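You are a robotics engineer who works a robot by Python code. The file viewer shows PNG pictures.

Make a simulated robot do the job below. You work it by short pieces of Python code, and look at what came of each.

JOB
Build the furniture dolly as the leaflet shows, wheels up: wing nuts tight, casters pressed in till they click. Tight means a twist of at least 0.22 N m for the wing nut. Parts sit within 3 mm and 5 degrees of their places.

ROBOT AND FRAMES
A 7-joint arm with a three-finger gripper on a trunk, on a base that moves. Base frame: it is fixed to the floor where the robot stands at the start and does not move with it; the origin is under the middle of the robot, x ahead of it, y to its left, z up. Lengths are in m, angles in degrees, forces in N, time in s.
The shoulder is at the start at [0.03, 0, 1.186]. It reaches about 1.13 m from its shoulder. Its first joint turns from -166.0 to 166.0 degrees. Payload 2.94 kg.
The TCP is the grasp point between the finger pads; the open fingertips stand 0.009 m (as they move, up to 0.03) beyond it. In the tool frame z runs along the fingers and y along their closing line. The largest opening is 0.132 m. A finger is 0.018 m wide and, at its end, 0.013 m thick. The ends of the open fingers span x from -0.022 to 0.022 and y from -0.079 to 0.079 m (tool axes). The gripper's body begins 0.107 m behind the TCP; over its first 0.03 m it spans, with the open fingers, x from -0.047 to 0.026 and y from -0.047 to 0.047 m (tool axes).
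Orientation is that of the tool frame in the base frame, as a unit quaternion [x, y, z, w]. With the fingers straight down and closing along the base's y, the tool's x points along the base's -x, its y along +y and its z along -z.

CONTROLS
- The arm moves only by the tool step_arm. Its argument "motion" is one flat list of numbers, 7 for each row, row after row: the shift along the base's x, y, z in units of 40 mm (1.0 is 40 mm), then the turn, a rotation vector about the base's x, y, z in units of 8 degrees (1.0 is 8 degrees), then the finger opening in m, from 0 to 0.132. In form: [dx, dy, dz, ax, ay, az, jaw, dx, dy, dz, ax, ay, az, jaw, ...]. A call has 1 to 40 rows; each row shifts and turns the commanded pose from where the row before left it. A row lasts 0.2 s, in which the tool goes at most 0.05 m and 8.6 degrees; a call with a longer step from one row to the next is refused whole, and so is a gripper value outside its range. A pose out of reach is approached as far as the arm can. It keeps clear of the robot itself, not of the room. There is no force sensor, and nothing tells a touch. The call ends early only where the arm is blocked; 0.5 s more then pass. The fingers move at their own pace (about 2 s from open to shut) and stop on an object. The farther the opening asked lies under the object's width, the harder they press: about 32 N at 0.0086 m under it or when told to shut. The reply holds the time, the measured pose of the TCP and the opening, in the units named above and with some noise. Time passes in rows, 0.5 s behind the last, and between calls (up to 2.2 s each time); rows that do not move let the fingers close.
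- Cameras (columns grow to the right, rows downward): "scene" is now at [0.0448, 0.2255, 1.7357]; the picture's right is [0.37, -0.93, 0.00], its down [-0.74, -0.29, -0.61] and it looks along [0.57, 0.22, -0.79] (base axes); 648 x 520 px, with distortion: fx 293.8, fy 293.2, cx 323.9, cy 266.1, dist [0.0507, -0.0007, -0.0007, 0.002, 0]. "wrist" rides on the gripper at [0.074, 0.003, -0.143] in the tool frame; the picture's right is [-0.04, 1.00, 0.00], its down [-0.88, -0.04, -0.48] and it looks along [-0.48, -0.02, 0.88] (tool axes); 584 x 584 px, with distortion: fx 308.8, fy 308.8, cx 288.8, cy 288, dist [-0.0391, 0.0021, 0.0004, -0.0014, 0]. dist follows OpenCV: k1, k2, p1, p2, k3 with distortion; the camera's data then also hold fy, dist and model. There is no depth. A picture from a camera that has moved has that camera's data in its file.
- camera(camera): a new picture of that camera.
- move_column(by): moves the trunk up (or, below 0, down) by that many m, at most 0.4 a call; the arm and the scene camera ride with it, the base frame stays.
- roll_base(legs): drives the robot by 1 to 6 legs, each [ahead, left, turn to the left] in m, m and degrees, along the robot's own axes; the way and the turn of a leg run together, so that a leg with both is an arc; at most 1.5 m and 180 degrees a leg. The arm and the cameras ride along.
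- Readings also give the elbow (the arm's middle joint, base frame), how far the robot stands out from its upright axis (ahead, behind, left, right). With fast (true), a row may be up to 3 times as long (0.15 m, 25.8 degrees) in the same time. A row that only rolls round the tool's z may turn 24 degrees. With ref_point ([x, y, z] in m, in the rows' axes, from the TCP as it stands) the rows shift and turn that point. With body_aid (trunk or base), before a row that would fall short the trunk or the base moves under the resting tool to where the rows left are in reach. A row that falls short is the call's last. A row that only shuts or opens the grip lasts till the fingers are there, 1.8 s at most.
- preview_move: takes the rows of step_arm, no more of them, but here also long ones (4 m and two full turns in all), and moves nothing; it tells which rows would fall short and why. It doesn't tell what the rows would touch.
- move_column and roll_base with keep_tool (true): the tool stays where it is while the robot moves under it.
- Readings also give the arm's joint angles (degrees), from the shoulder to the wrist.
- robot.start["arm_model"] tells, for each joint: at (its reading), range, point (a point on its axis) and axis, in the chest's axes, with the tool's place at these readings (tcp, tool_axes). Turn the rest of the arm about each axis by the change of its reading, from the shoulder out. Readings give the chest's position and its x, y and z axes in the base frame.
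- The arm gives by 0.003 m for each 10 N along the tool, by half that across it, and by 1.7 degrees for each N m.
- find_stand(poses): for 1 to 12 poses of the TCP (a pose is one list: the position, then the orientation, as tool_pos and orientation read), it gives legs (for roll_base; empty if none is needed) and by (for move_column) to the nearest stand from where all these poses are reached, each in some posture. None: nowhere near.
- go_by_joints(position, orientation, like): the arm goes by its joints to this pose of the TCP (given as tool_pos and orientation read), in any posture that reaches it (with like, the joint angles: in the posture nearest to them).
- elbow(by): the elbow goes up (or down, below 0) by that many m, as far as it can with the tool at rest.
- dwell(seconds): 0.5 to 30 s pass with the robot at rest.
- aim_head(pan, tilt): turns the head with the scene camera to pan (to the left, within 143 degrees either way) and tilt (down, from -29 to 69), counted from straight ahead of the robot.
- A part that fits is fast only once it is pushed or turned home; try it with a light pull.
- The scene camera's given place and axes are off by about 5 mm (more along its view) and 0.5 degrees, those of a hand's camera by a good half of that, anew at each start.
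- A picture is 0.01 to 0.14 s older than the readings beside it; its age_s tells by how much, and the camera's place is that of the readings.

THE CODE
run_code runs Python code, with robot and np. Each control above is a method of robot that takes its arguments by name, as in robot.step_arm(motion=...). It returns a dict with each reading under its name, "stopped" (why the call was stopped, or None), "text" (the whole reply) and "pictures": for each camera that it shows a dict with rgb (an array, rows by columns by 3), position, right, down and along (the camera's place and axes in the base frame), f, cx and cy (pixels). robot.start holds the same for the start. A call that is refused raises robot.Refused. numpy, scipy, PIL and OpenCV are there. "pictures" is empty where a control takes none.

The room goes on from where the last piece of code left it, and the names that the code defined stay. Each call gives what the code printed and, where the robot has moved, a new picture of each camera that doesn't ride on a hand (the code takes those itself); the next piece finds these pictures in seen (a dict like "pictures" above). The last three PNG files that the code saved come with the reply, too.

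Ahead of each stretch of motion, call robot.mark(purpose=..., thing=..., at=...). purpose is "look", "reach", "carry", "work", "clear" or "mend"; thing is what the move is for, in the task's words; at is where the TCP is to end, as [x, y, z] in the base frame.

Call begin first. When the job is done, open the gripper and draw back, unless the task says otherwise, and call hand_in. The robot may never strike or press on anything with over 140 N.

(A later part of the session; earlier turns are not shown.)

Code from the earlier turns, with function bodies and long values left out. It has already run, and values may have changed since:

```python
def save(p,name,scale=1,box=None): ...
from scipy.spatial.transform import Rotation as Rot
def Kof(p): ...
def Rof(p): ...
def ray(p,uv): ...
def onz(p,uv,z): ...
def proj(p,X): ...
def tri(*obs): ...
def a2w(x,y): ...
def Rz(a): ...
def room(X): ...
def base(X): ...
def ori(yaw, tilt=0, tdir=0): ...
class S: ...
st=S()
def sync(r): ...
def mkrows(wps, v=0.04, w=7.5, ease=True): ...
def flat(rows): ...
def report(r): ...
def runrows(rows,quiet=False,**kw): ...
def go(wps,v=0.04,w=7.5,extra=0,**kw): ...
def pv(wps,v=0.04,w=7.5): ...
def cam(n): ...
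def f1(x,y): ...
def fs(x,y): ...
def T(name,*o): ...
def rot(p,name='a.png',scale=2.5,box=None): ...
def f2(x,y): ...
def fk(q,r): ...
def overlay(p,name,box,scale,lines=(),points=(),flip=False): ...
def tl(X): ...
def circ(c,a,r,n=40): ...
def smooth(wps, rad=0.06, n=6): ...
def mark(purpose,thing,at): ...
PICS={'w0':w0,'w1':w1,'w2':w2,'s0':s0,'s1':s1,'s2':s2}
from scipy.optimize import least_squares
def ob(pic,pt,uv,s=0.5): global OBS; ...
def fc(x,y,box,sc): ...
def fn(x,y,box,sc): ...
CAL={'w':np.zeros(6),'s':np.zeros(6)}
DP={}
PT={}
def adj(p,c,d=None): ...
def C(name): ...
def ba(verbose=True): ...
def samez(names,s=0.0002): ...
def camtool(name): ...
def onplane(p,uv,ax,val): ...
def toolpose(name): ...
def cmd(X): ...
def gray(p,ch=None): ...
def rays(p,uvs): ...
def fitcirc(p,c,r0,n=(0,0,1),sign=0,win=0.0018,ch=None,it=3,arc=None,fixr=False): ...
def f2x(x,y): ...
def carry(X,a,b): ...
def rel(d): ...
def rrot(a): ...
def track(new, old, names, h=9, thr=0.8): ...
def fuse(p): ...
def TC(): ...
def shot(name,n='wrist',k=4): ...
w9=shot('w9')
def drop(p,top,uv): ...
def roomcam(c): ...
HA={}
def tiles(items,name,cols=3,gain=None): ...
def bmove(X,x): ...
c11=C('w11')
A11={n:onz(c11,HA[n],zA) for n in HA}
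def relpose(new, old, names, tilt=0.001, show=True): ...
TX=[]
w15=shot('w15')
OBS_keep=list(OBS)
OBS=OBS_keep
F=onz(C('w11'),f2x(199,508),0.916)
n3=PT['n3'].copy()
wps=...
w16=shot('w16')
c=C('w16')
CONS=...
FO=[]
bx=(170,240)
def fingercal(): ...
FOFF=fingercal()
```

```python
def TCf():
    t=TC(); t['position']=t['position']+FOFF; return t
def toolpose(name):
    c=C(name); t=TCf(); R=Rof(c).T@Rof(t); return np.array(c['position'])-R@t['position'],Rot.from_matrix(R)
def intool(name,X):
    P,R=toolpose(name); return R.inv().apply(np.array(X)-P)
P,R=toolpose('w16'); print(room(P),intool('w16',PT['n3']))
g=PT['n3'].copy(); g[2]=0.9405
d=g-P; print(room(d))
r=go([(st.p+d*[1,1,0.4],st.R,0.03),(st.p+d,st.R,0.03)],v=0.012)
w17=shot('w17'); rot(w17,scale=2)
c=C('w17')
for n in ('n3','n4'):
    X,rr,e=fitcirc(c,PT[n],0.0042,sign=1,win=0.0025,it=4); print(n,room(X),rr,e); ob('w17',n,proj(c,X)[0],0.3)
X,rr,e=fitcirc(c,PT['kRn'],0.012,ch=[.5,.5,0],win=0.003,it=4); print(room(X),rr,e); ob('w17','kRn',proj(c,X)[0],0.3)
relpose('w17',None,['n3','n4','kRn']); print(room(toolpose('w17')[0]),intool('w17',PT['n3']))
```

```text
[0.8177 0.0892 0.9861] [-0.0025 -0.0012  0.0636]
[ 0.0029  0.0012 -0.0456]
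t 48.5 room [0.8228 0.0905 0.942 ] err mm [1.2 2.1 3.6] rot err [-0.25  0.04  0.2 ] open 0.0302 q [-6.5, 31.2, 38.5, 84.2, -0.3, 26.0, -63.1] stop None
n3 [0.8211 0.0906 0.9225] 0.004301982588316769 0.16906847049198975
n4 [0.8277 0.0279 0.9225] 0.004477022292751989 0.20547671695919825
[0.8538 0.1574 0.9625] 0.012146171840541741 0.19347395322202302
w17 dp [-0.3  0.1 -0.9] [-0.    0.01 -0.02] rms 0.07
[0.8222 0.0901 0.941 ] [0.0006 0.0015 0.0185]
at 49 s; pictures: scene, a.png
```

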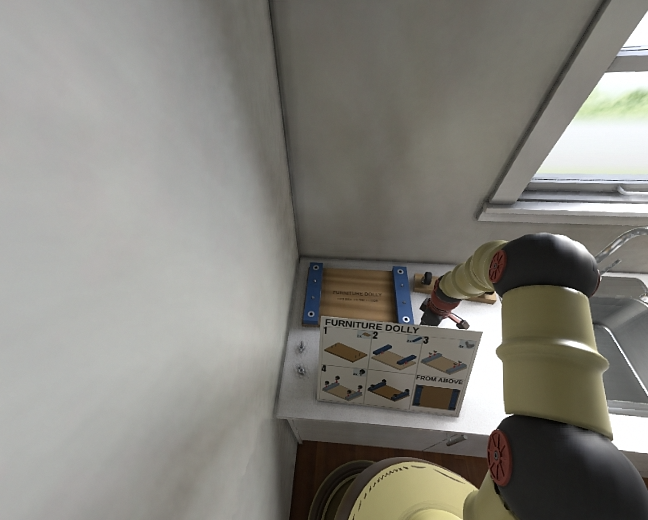

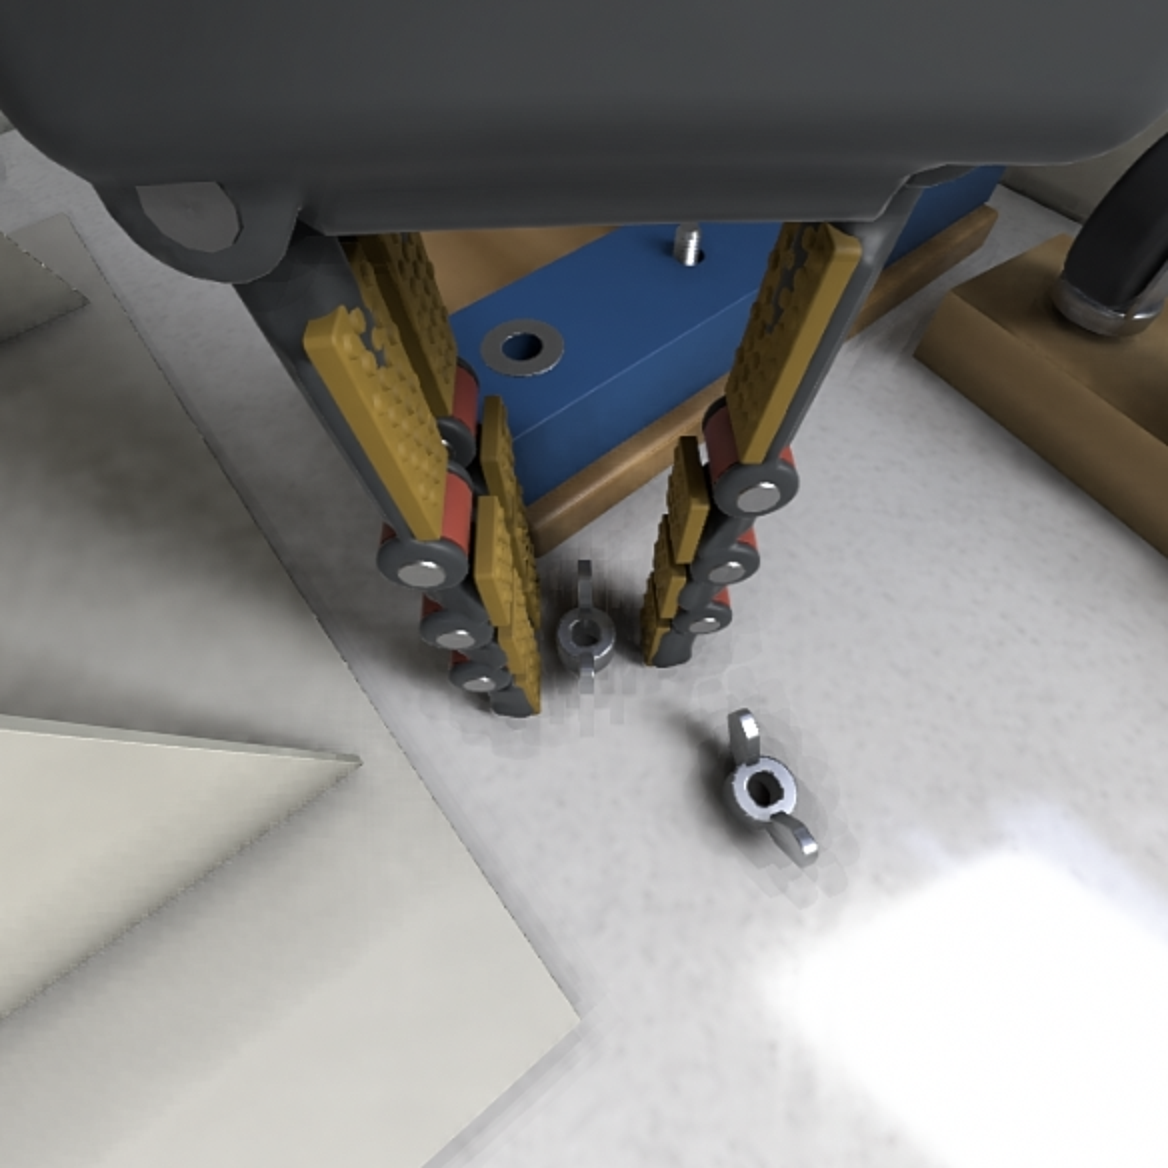

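```python
r=runrows([[0]*6+[0.005]])
w18=shot('w18'); 
c=C('w18')
for n in ('n4',):
    X,rr,e=fitcirc(c,PT[n],0.0042,sign=1,win=0.0025,it=4); print(n,room(X),rr,e); ob('w18',n,proj(c,X)[0],0.3)
X,rr,e=fitcirc(c,PT['kRn'],0.012,ch=[.5,.5,0],win=0.003,it=4); print(room(X),rr,e); ob('w18','kRn',proj(c,X)[0],0.3)
relpose('w18',None,['n4','kRn']); print(room(toolpose('w18')[0]))
X,rr,e=fitcirc(c,PT['n3'],0.0042,sign=1,win=0.0025,it=4); print(room(X),rr,e,intool('w18',X))
tiles([(w17,(295,318),50,7),(w18,(295,318),50,7)],'b.png')
```

```text
t 49.9 room [0.8227 0.0903 0.9417] err mm [1.1 1.9 3.3] rot err [-0.04 -0.25  0.04] open 0.0154 q [-6.4, 31.0, 38.7, 84.4, -0.1, 25.3, -63.3] stop None
n4 [0.8274 0.0276 0.9225] 0.004468842930284857 0.20124116510447793
[0.8535 0.1569 0.9625] 0.012328940307894786 0.36295821163961306
w18 dp [-0.1  0.3 -0.8] [-0.    0.    0.03] rms 0.02
[0.8221 0.0899 0.9408]
[0.8212 0.0895 0.9225] 0.004040676928710467 0.2036680669198062 [0.0009 0.0006 0.0183]
tile box (245, 268) scale 7
tile box (245, 268) scale 7
at 50 s; pictures: scene, b.png
```

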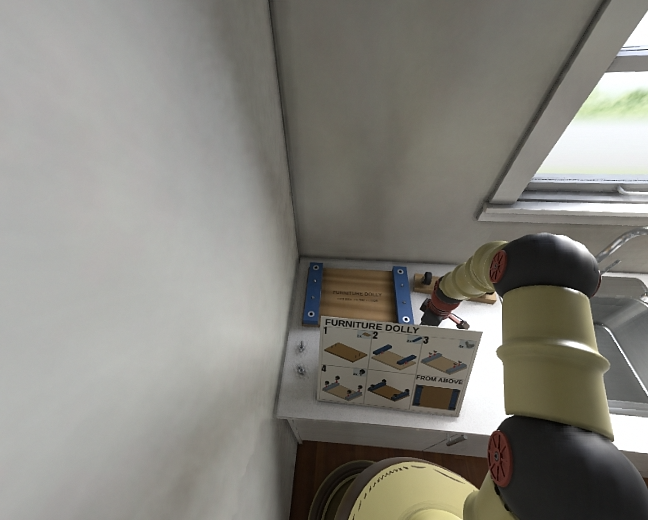

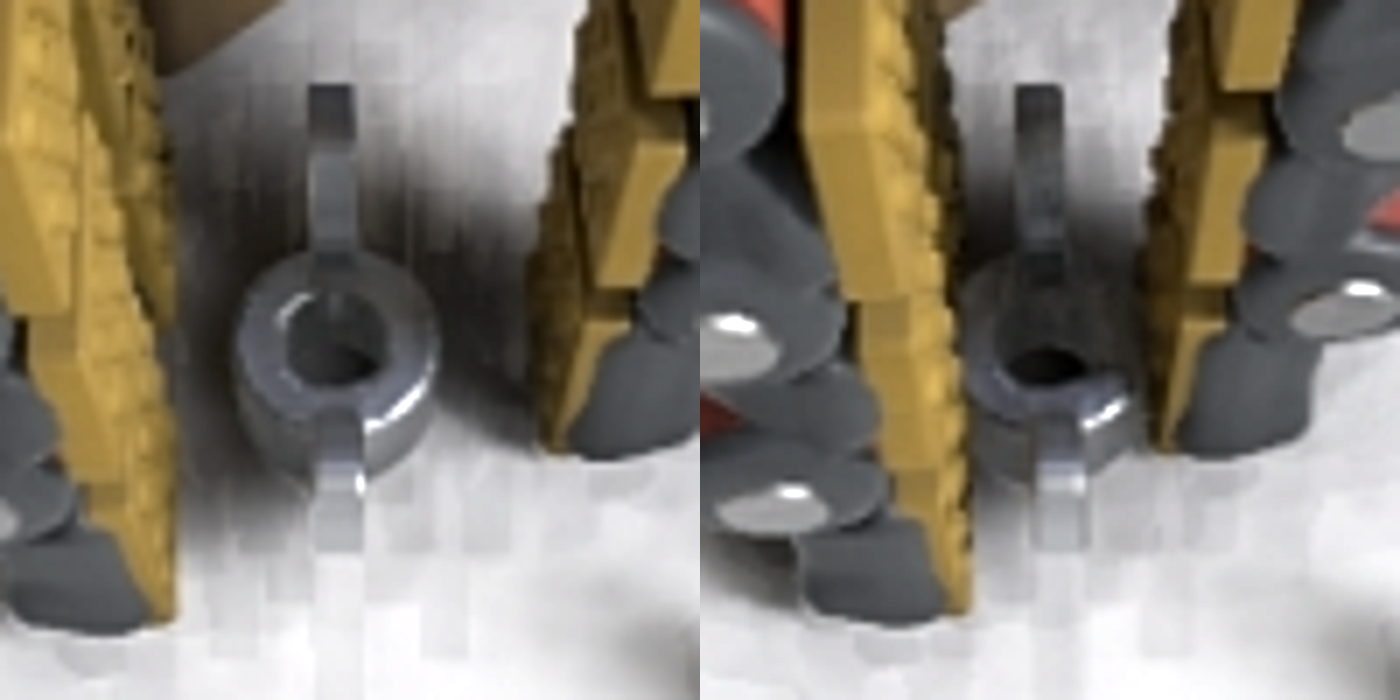

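```python
P,R=toolpose('w18'); st.off=P-st.p; st.off[2]=0.0005
SRf=base([0.9905,0.1562,0.9708]); SRn=base([0.9168,0.1562,0.9708])
wps=smooth([(rel([0.0,-0.002,0.075]),ori(75),0.005),(cmd(SRf+[0,0,0.056]),ori(160),0.005)],0.04)
pv(wps)
mark('carry','wing nut',SRf+[0,0,0.028])
r=go(wps,v=0.025,w=8)
w19=shot('w19'); rot(w19,scale=2)
tiles([(w18,(295,330),50,7),(w19,(295,330),50,7)],'b.png')
```

```text
every row is in reach
t 53.3 room [0.9913 0.1587 1.0289] err mm [1.3 4.  2.6] rot err [ 0.18 -0.18 -0.01] open 0.0154 q [-14.2, 43.4, 24.6, 63.3, 0.3, 48.1, -163.7] stop None
tile box (245, 280) scale 7
tile box (245, 280) scale 7
at 53 s; pictures: scene, a.png, b.png
```

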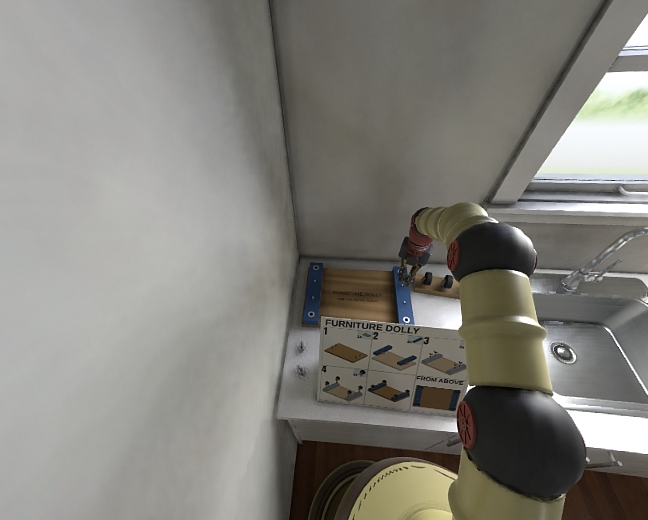

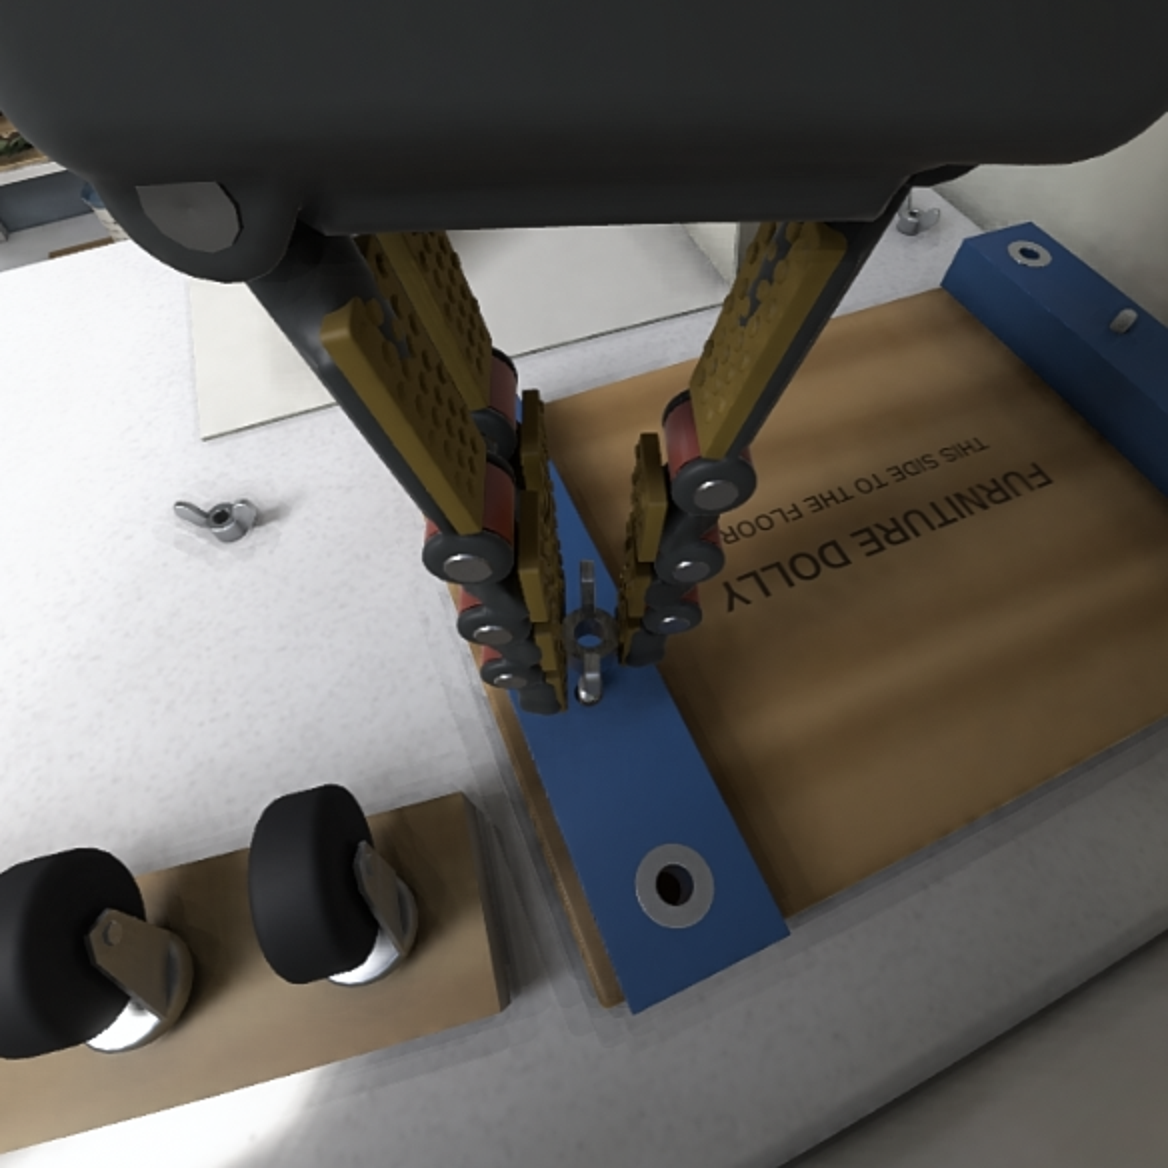

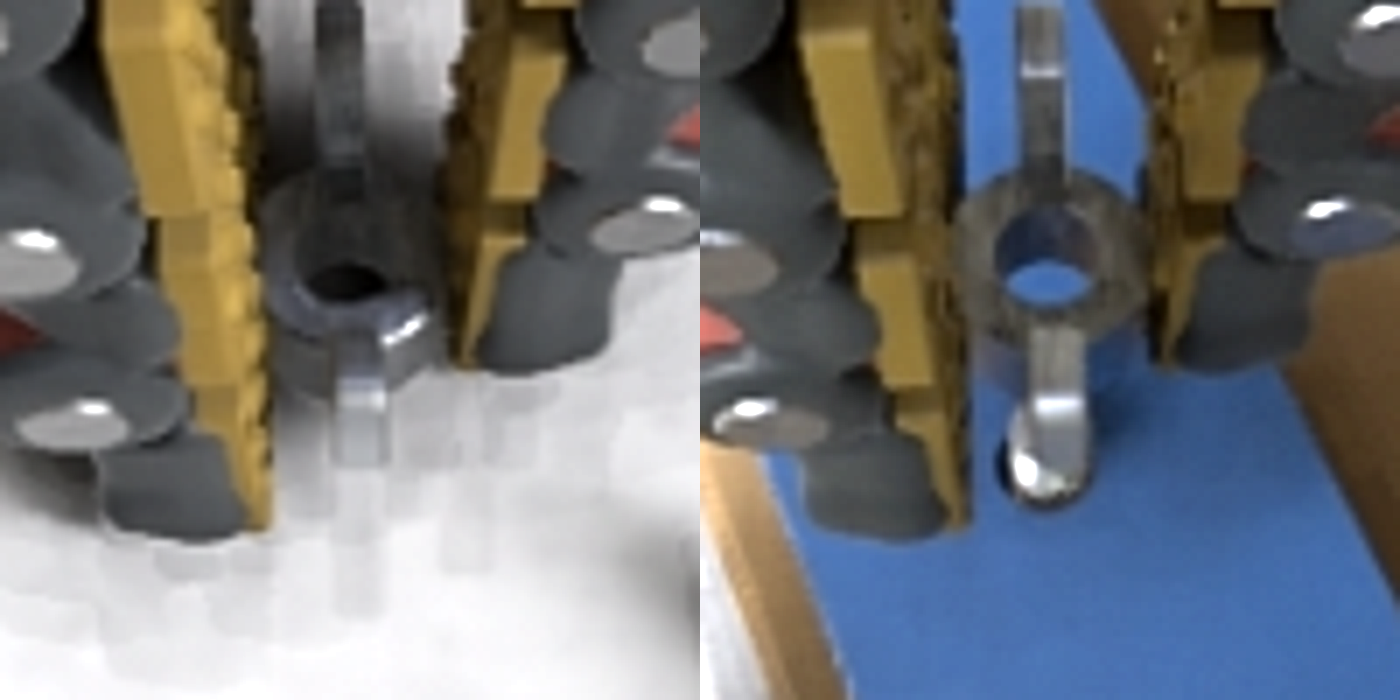

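```python
tiles([(w9,(291,252),16,12),(w9,(298,378),16,12),(w16,(339,177),16,12),(w15,(295,249),16,12),(w15,(301,377),16,12),(w19,(562,160),16,12),(w19,(294,345),16,12),(w19,(294,317),16,12)],'a.png',cols=4)
```

```text
tile box (275, 236) scale 12
tile box (282, 362) scale 12
tile box (323, 161) scale 12
tile box (279, 233) scale 12
tile box (285, 361) scale 12
tile box (546, 144) scale 12
tile box (278, 329) scale 12
tile box (278, 301) scale 12
at 53 s; pictures: a.png
```

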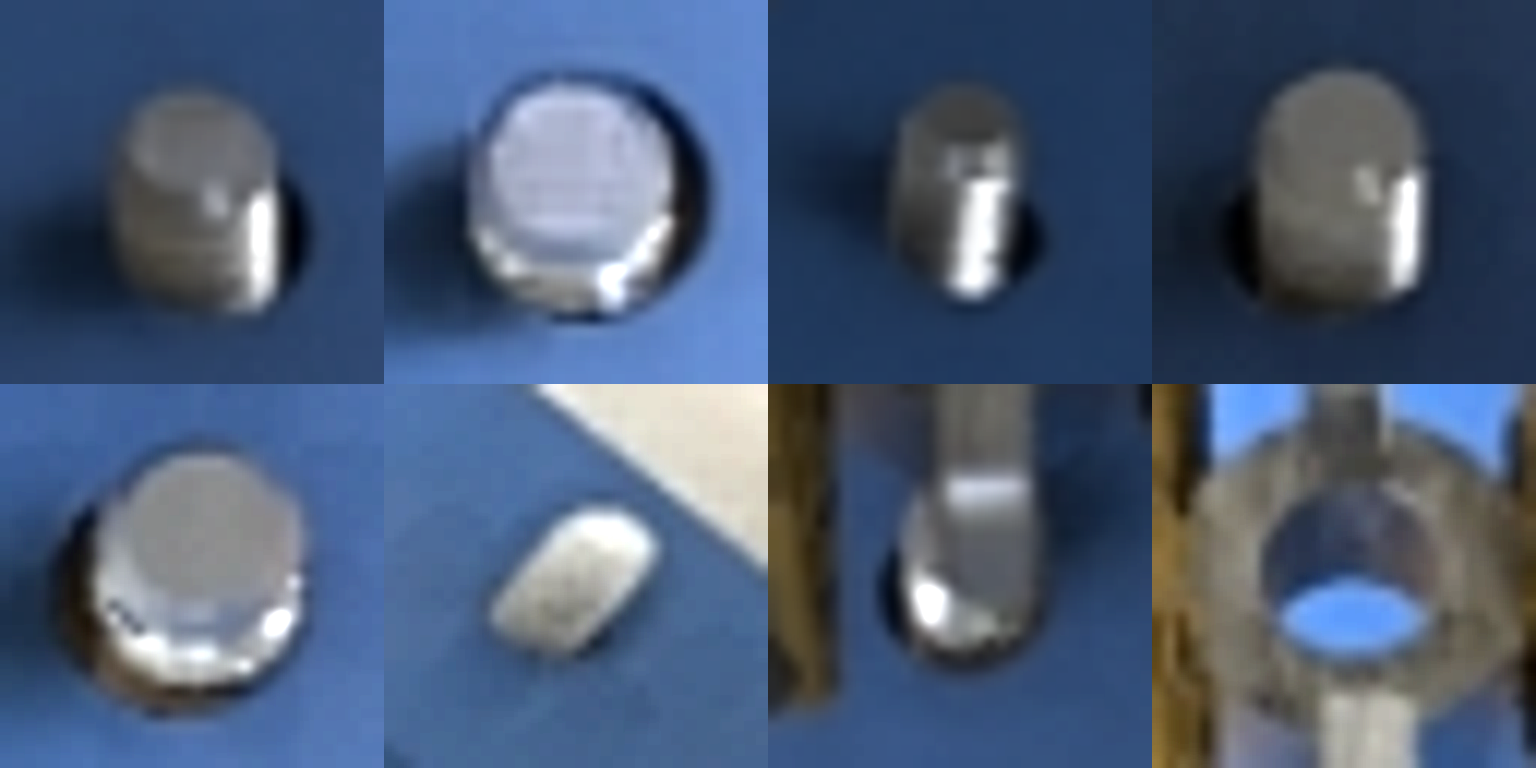

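```python
OBS1=list(OBS); CONS1=list(CONS); PT1={k:v.copy() for k,v in PT.items()}
ZB,ZR,ZT,ZC=0.9324,0.9618,0.9708,0.9128
OBS=[]
def ccam(name): return adj(PICS[name],CAL['w'])
for n in ('w9','w12','w13','w14','w15'): DP.pop(n,None)
for i,uv in enumerate([(735,685),(800,680),(870,676),(930,672),(745,752),(810,750),(880,745),(940,742),(1000,670),(1020,738),(1065,668),(1060,738)]):
    PT['x%d'%i]=onz(C('w12'),f2x(*uv),ZB); ob('w12','x%d'%i,f2x(*uv),0.25)
TX=['x%d'%i for i in range(12)]
import io,contextlib
def qtrack(new,old,names,**k):
    with contextlib.redirect_stdout(io.StringIO()) as f: track(new,old,names,**k)
    return sum(1 for o in OBS if o[0]==new and o[1] in names)
for n in ('w9','w13','w15','w16','w19'): print(n,qtrack(n,'w12',TX,thr=0.9))
for pic,n,uv,sg in [('w9','Rf',fc(191,140,(275,236),12),.25),('w9','Rn',fc(187,163,(282,362),12),.25),('w16','Rn',fc(200,117,(323,161),12),.3),('w15','Lf',fc(191,121,(279,233),12),.25),('w15','Ln',fc(203,146,(285,361),12),.25),('w19','Ln',fc(233,148,(546,144),12),.6),('w12','Ln',fc(167,180,(200,388),12),.25)]:
    ob(pic,n,uv,sg); PT[n]=onz(C(pic),uv,ZT)
for pic,n,uv in [('w19','kRf',f2x(675,885)),('w19','kLn',f2x(1030,254)),('w16','kRn',f2x(543,447)),('w15','kLf',f2x(578,349)),('w15','kLn',f2x(619,1103)),('w9','kRf',f2x(577,357)),('w9','kRn',f2x(615,1093))]:
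    X,rr,e=fitcirc(C(pic),onz(C(pic),uv,ZR),.012,ch=[.5,.5,0]); print(pic,n,room(X),round(rr,5),round(e,2)); PT[n]=X; ob(pic,n,proj(C(pic),X)[0],0.3 if pic in('w19','w16') else 0.8)
ZMAP={**{n:ZB for n in TX},**{n:ZT for n in('Rn','Rf','Ln','Lf')},**{n:ZR for n in('kRn','kRf','kLn','kLf')}}
def mapba(extra=None):
    pics=sorted({o[0] for o in OBS}); pts=sorted({o[1] for o in OBS}); ip={n:i for i,n in enumerate(pts)}
    grp={p:([ip[o[1]] for o in OBS if o[0]==p],np.array([o[2] for o in OBS if o[0]==p]),np.array([o[3] for o in OBS if o[0]==p])) for p in pics}
    Z=np.array([ZMAP[n] for n in pts])
    def res(x):
        dp=x[:6*len(pics)].reshape(-1,6); X=np.c_[x[6*len(pics):].reshape(-1,2),Z]; r=[]
        for i,p in enumerate(pics):
            ix,uv,s=grp[p]; r.append(((proj(adj(PICS[p],CAL['w'],dp[i]),X[ix])-uv)/s[:,None]).ravel()); r.append(dp[i]/[.0012,.0012,.001,.0013,.0013,.003])
        for a,b,L in [('Rn','Rf',.0737),('Ln','Lf',.0737),('kRn','kRf',.2076),('kLn','kLf',.2076)]: r.append([(np.linalg.norm(X[ip[a]]-X[ip[b]])-L)/.00015])
        return np.concatenate(r)
    x0=np.r_[np.concatenate([DP.get(p,np.zeros(6)) for p in pics]),np.concatenate([PT[n][:2] for n in pts])]
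    s=least_squares(res,x0,x_scale=1e-3,loss='soft_l1'); dp=s.x[:6*len(pics)].reshape(-1,6); X=np.c_[s.x[6*len(pics):].reshape(-1,2),Z]
    DP.update({p:dp[i] for i,p in enumerate(pics)}); PT.update({n:X[i] for n,i in ip.items()})
    for p in pics: print(p,np.round(room(DP[p][:3])*1000,1),np.round(np.degrees(DP[p][3:]),2),'rms',np.round(np.sqrt(np.mean((proj(C(p),X[grp[p][0]])-grp[p][1])**2)),2))
mapba()
for n in ('Rn','Rf','Ln','Lf','kRn','kRf','kLn','kLf'): print(n,room(PT[n]))
def nutpos(uv,z=0.0183): return onplane(TCf(),uv,2,z)
NT=nutpos(fc(200,188,(278,301),12)); print('nut',NT,'stud in tool',intool('w19',PT['Rf']), 'hole',intool('w19',onz(C('w19'),fc(197,212,(278,329),12),ZR)))
def cyl(c,r,z): return circ(np.r_[c[:2],z],[0,0,1],r)
overlay(C('w19'),'a.png',(265,220,315,290),14,[(cyl(PT['Rf'],.004,ZR),'red'),(cyl(PT['Rf'],.0031,ZT),'yellow')],flip=True)
```

```text
w9 8
w13 9
w15 6
w16 2
w19 7
w19 kRf [1.0608 0.1579 0.9618] 0.01208 0.08
w19 kLn [0.8478 0.4902 0.9618] 0.01208 0.27
w16 kRn [0.8532 0.1569 0.9618] 0.01207 0.2
w15 kLf [1.0591 0.4879 0.9618] 0.01216 0.15
w15 kLn [0.8493 0.4866 0.9618] 0.01209 0.11
w9 kRf [1.0616 0.1577 0.9618] 0.0122 0.13
w9 kRn [0.8513 0.1563 0.9618] 0.01206 0.07
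w12 [ 0.9  0.1 -1. ] [ 0.01 -0.01  0.03] rms 0.05
w13 [ 0.   0.2 -2.3] [0.02 0.02 0.04] rms 0.03
w15 [-0.1  0.5 -0.9] [-0.05  0.02  0.04] rms 0.19
w16 [-1.2 -0.7 -0.9] [-0.    0.01  0.04] rms 0.07
w19 [-0.6 -0.1 -1.2] [-0.05 -0.02 -0.03] rms 0.07
w9 [ 1.1 -0.2 -1.8] [-0.    0.01 -0.03] rms 0.09
Rn [0.9188 0.1574 0.9708]
Rf [0.9925 0.1579 0.9708]
Ln [0.9164 0.4868 0.9708]
Lf [0.9902 0.4871 0.9708]
kRn [0.8527 0.1562 0.9618]
kRf [1.0603 0.1574 0.9618]
kLn [0.8493 0.487  0.9618]
kLf [1.0569 0.4884 0.9618]
nut [0.0009 0.0006 0.0183] stud in tool [0.0011 0.     0.0565] hole [0.0022 0.0009 0.0655]
at 53 s; pictures: a.png
```

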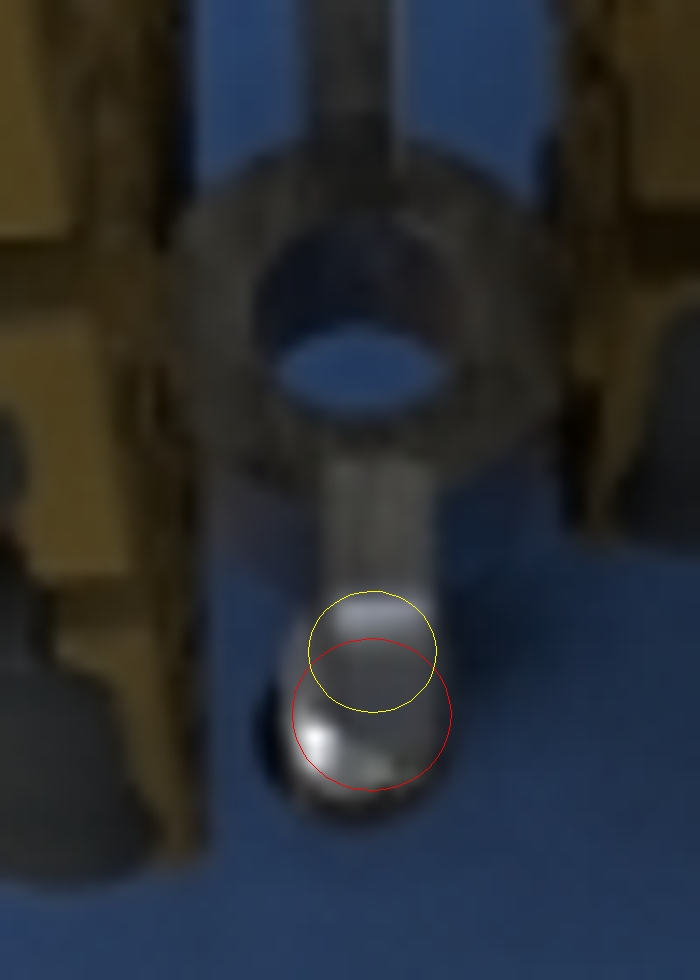

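```python
def localize(name,circles=(),old='w12',show=True):
    global OBS
    DP.pop(name,None); names=[]
    for it in range(2):
        qtrack(name,old,TX,thr=0.9)
        for n in circles:
            uv=proj(C(name),PT[n])[0]
            if min(uv)<25 or max(uv)>560: continue
            X,rr,e=fitcirc(C(name),PT[n],.012,ch=[.5,.5,0],win=0.003 if it==0 else 0.0012,it=4)
            if e<0.4 and abs(rr-.012)<0.0005: ob(name,n,proj(C(name),X)[0],0.2)
        names=[o[1] for o in OBS if o[0]==name]
        if not names: print('no features'); break
        relpose(name,None,names,show=show and it==1)
    if show: print('features',names)
    return toolpose(name)
P,R=toolpose('w19'); d=PT['Rf']+[0,0,0.003]-(P+R.apply([0.0007,0.0005,0.028])); print(room(d))
r=go([(st.p+d,st.R,0.005)],v=0.01)
w20=shot('w20'); P,R=localize('w20',['kRf'])
print('stud in tool',intool('w20',PT['Rf']),room(np.degrees((R*ori(160).inv()).as_rotvec())))
overlay(C('w20'),'a.png',(265,220,315,290),14,[(cyl(PT['Rf'],.004,ZR),'red'),(cyl(PT['Rf'],.0031,ZT),'yellow')],flip=True)
```

```text
[ 0.0006  0.0004 -0.0255]
t 54.5 room [0.9927 0.1585 1.0016] err mm [2.1 3.4 0.8] rot err [ 0.18 -0.18  0.11] open 0.0154 q [-14.2, 45.7, 25.0, 62.2, 0.3, 46.5, -163.7] stop None
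w20 dp [-1.2 -0.7 -1.1] [-0.04  0.01  0.05] rms 0.08
features ['x0', 'x1', 'x2', 'x3', 'x5', 'x7', 'x8', 'x9', 'x10', 'kRf']
stud in tool [ 0.0003 -0.0002  0.0298] [ 0.2005 -0.1977  0.1605]
at 55 s; pictures: scene, a.png
```

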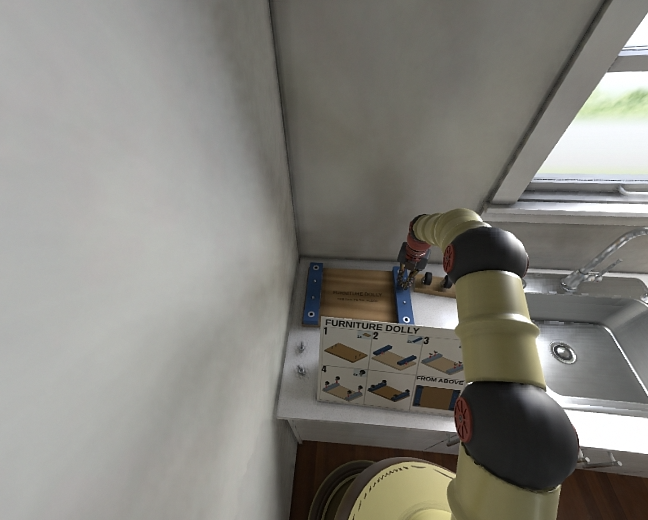

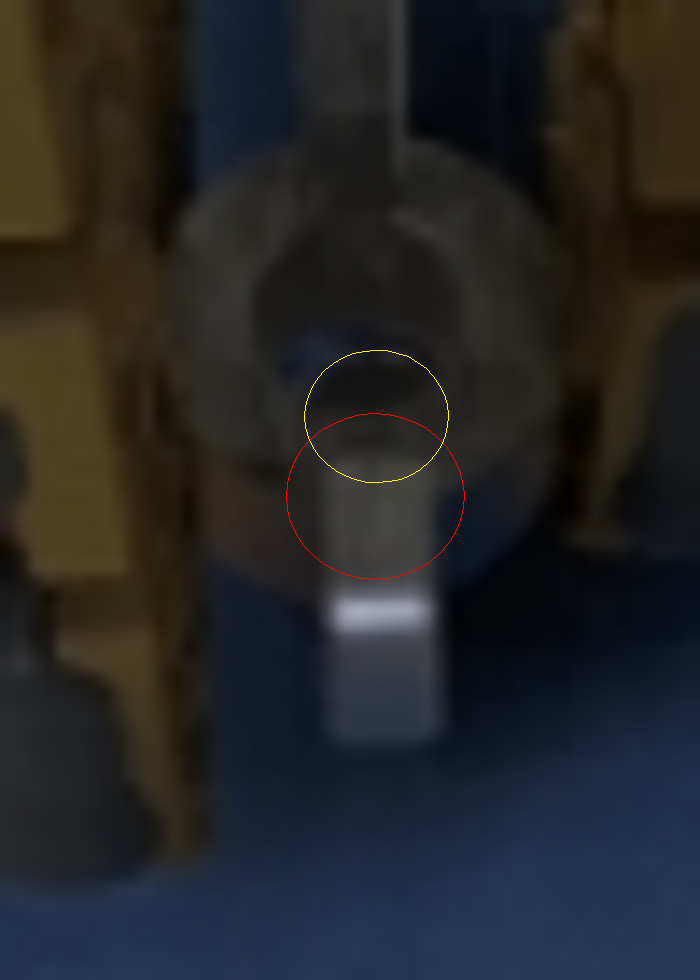

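```python
d=R.apply([-0.0003,-0.0007,0])
r=go([(st.p+d+[0,0,-0.001],st.R,0.005),(st.p+d+[0,0,-0.005],st.R,0.005)],v=0.002)
w21=shot('w21'); P,R=localize('w21',['kRf'])
print('stud in tool',intool('w21',PT['Rf']),room(np.degrees((R*ori(160).inv()).as_rotvec())))
tiles([(w20,(295,320),45,7),(w21,(295,320),45,7)],'b.png')
```

```text
t 55.7 room [0.9925 0.158  0.996 ] err mm [2.  2.2 0.2] rot err [ 0.18 -0.18 -0.01] open 0.0154 q [-14.3, 46.0, 25.2, 62.2, 0.2, 46.1, -163.6] stop None
w21 dp [-1.2  0.7 -0.4] [-0.01  0.01  0.1 ] rms 0.05
features ['x0', 'x1', 'x2', 'x3', 'x7', 'x8', 'x9', 'x10', 'kRf']
stud in tool [0.0008 0.0004 0.0249] [ 0.1403 -0.1441  0.133 ]
tile box (250, 275) scale 7
tile box (250, 275) scale 7
at 56 s; pictures: scene, b.png
```

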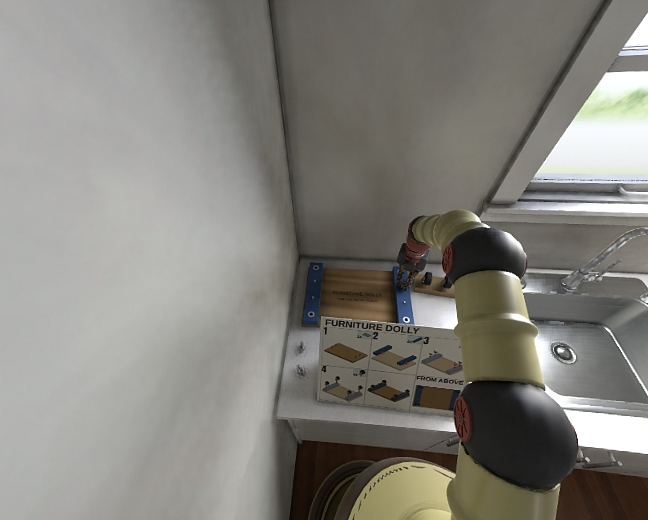

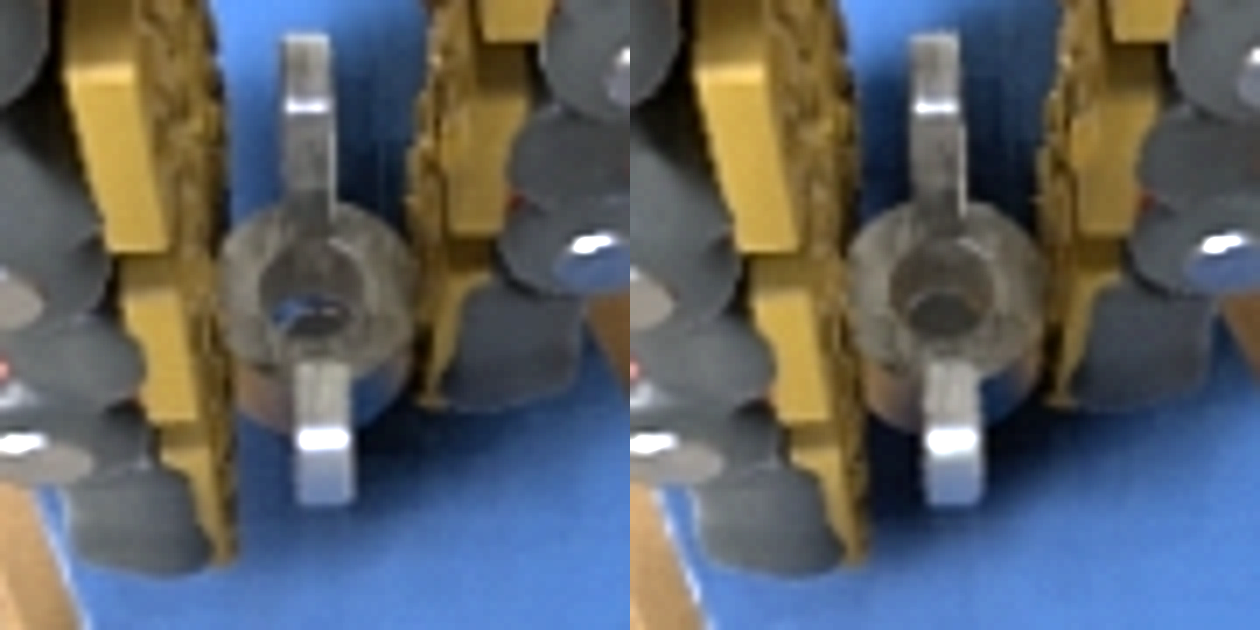

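```python
r=go([(st.p+[0,0,-0.0025],st.R,0.005)],v=0.002)
w22=shot('w22'); P,R=localize('w22',['kRf'])
print('stud in tool',intool('w22',PT['Rf']),room(np.degrees((R*ori(160).inv()).as_rotvec())))
tiles([(w21,(295,320),45,7),(w22,(295,320),45,7)],'b.png')
```

```text
t 56.1 room [0.9925 0.158  0.996 ] err mm [2.  2.2 2.7] rot err [ 0.14 -0.29 -0.01] open 0.0154 q [-14.3, 46.0, 25.2, 62.1, 0.2, 46.1, -163.5] stop None
w22 dp [-1.2  0.7 -0.3] [-0.02  0.01  0.11] rms 0.06
features ['x0', 'x1', 'x2', 'x3', 'x7', 'x8', 'x9', 'x10', 'kRf']
stud in tool [0.0008 0.0004 0.025 ] [ 0.108  -0.2195  0.1408]
tile box (250, 275) scale 7
tile box (250, 275) scale 7
at 56 s; pictures: scene, b.png
```

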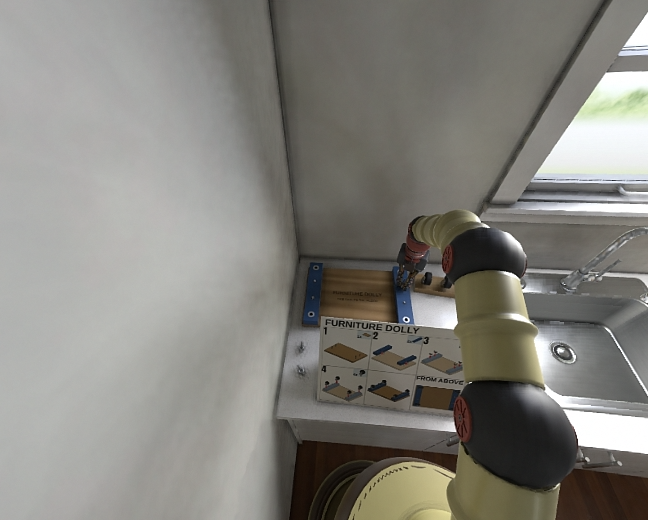

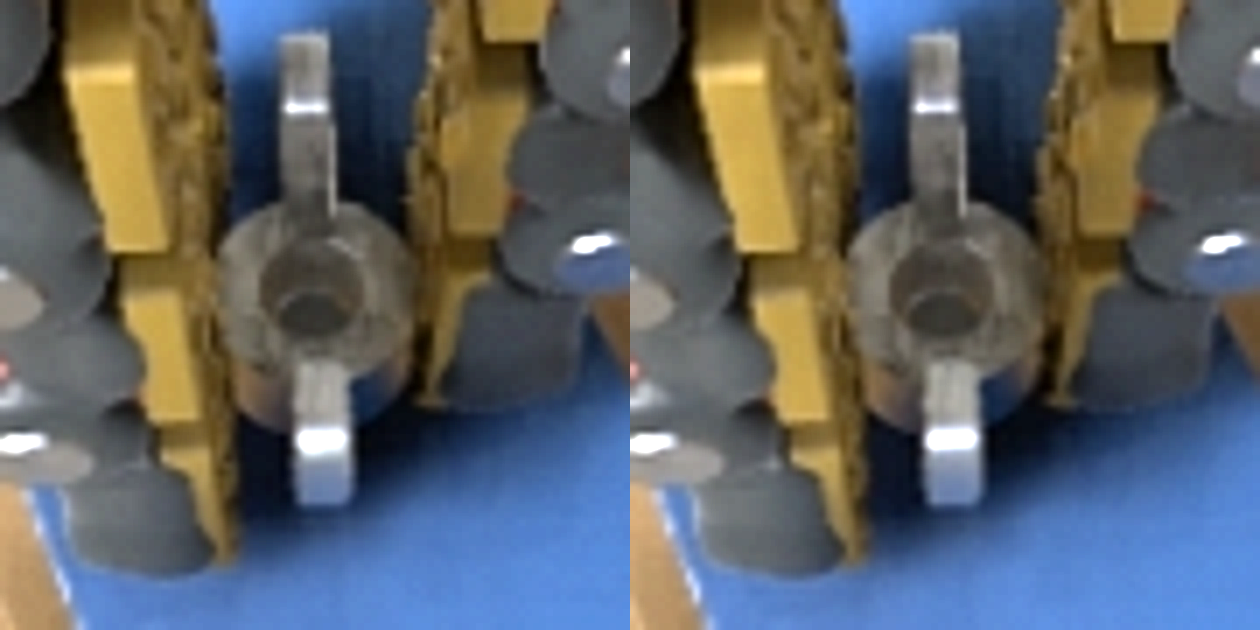

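```python
def turnrows(ang,dz=0,jaw=0.005,ref=(0,0),step=22,ease=True):
    n=int(np.ceil(abs(ang)/step+(0.9 if ease and abs(ang)>2*step else 0)-1e-9)); wt=np.ones(n)
    if ease and abs(ang)>2*step: wt[0]=wt[-1]=0.55
    wt/=wt.sum(); rows=[]; R=st.R; rv=np.r_[ref,0]
    for f in wt:
        Rn=Rot.from_euler('z',ang*f,degrees=True)*R; d=R.apply(rv)-Rn.apply(rv); d[2]=dz*f; R=Rn
        rows.append(list(d/0.04)+[0,0,ang*f/8,jaw])
    return rows
def yawof(R): 
    x=room(R.apply([-1,0,0])); return np.degrees(np.arctan2(x[1],x[0]))
mark('work','wing nut',PT['Rf']+[0,0,0.02])
r=runrows(turnrows(-180,-0.0007,ref=(0.0008,0.0004)),fast=True)
w23=shot('w23'); P,R=localize('w23',['kRf','kRn'])
print('stud in tool',intool('w23',PT['Rf']),yawof(R),yawof(st.R))
tiles([(w22,(295,320),45,7),(w23,(295,320),45,7)],'b.png'); rot(w23,scale=1.5)
```

```text
t 58.7 room [0.9927 0.1574 0.9963] err mm [0.9 2.9 3.7] rot err [-0.25  0.33  0.22] open 0.0154 q [-14.3, 47.0, 24.8, 61.0, -0.4, 47.2, 16.8] stop None
w23 dp [ 1.1  0.  -2. ] [-0.01 -0.    0.03] rms 0.08
features ['x2', 'x3', 'x6', 'x7', 'x8', 'x9', 'x10', 'x11']
stud in tool [0.0007 0.0006 0.0236] -19.744460387378783 -20.000000000000032
tile box (250, 275) scale 7
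tile box (250, 275) scale 7
at 59 s; pictures: scene, b.png, a.png
```

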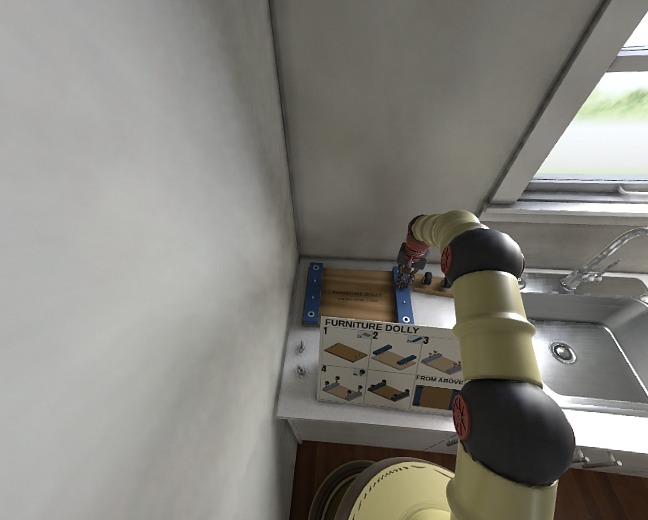

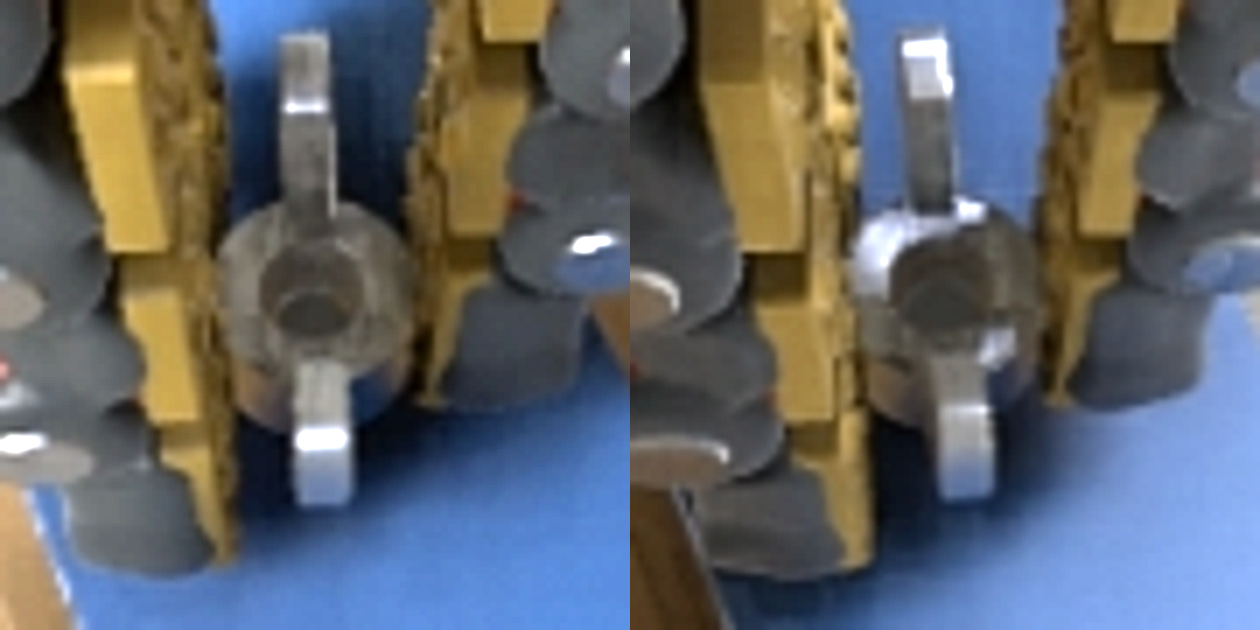

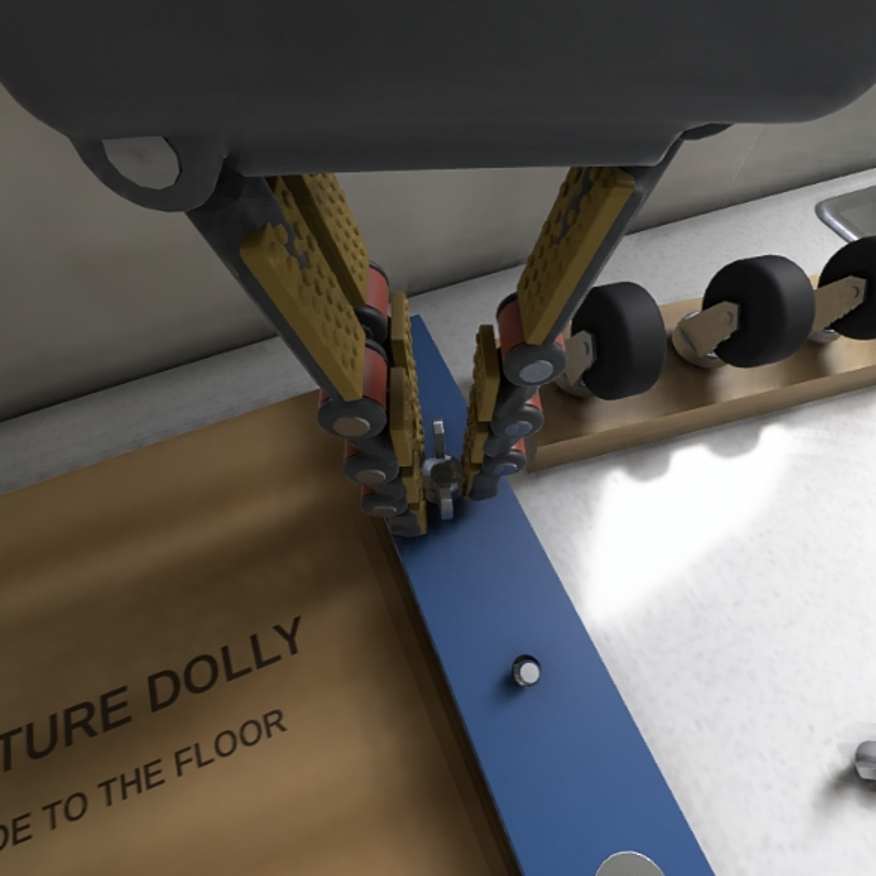

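```python
r=runrows(turnrows(-150,-0.0005,ref=(0.0008,0.0004)),fast=True)
w24=shot('w24'); P,R=localize('w24',['kRf','kRn'])
print('stud in tool',intool('w24',PT['Rf']),yawof(R),yawof(st.R))
tiles([(w22,(295,320),45,7),(w23,(295,320),45,7),(w24,(295,320),45,7)],'b.png'); rot(w24,scale=1.5)
```

```text
t 60.6 room [0.9914 0.1586 0.9957] err mm [1.1 3.1 3.6] rot err [0.24 0.1  0.42] open 0.0154 q [-14.1, 46.7, 25.0, 61.2, 0.5, 46.9, 165.8] stop None
w24 dp [-0.1 -0.6 -1.9] [ 0.01 -0.    0.2 ] rms 0.13
features ['x1', 'x2', 'x3', 'x5', 'x6', 'x7', 'x8', 'x9', 'x10', 'x11', 'kRf', 'kRn']
stud in tool [0.0005 0.0006 0.0232] -169.4475824800178 -170.00000000000006
tile box (250, 275) scale 7
tile box (250, 275) scale 7
tile box (250, 275) scale 7
at 61 s; pictures: scene, b.png, a.png
```

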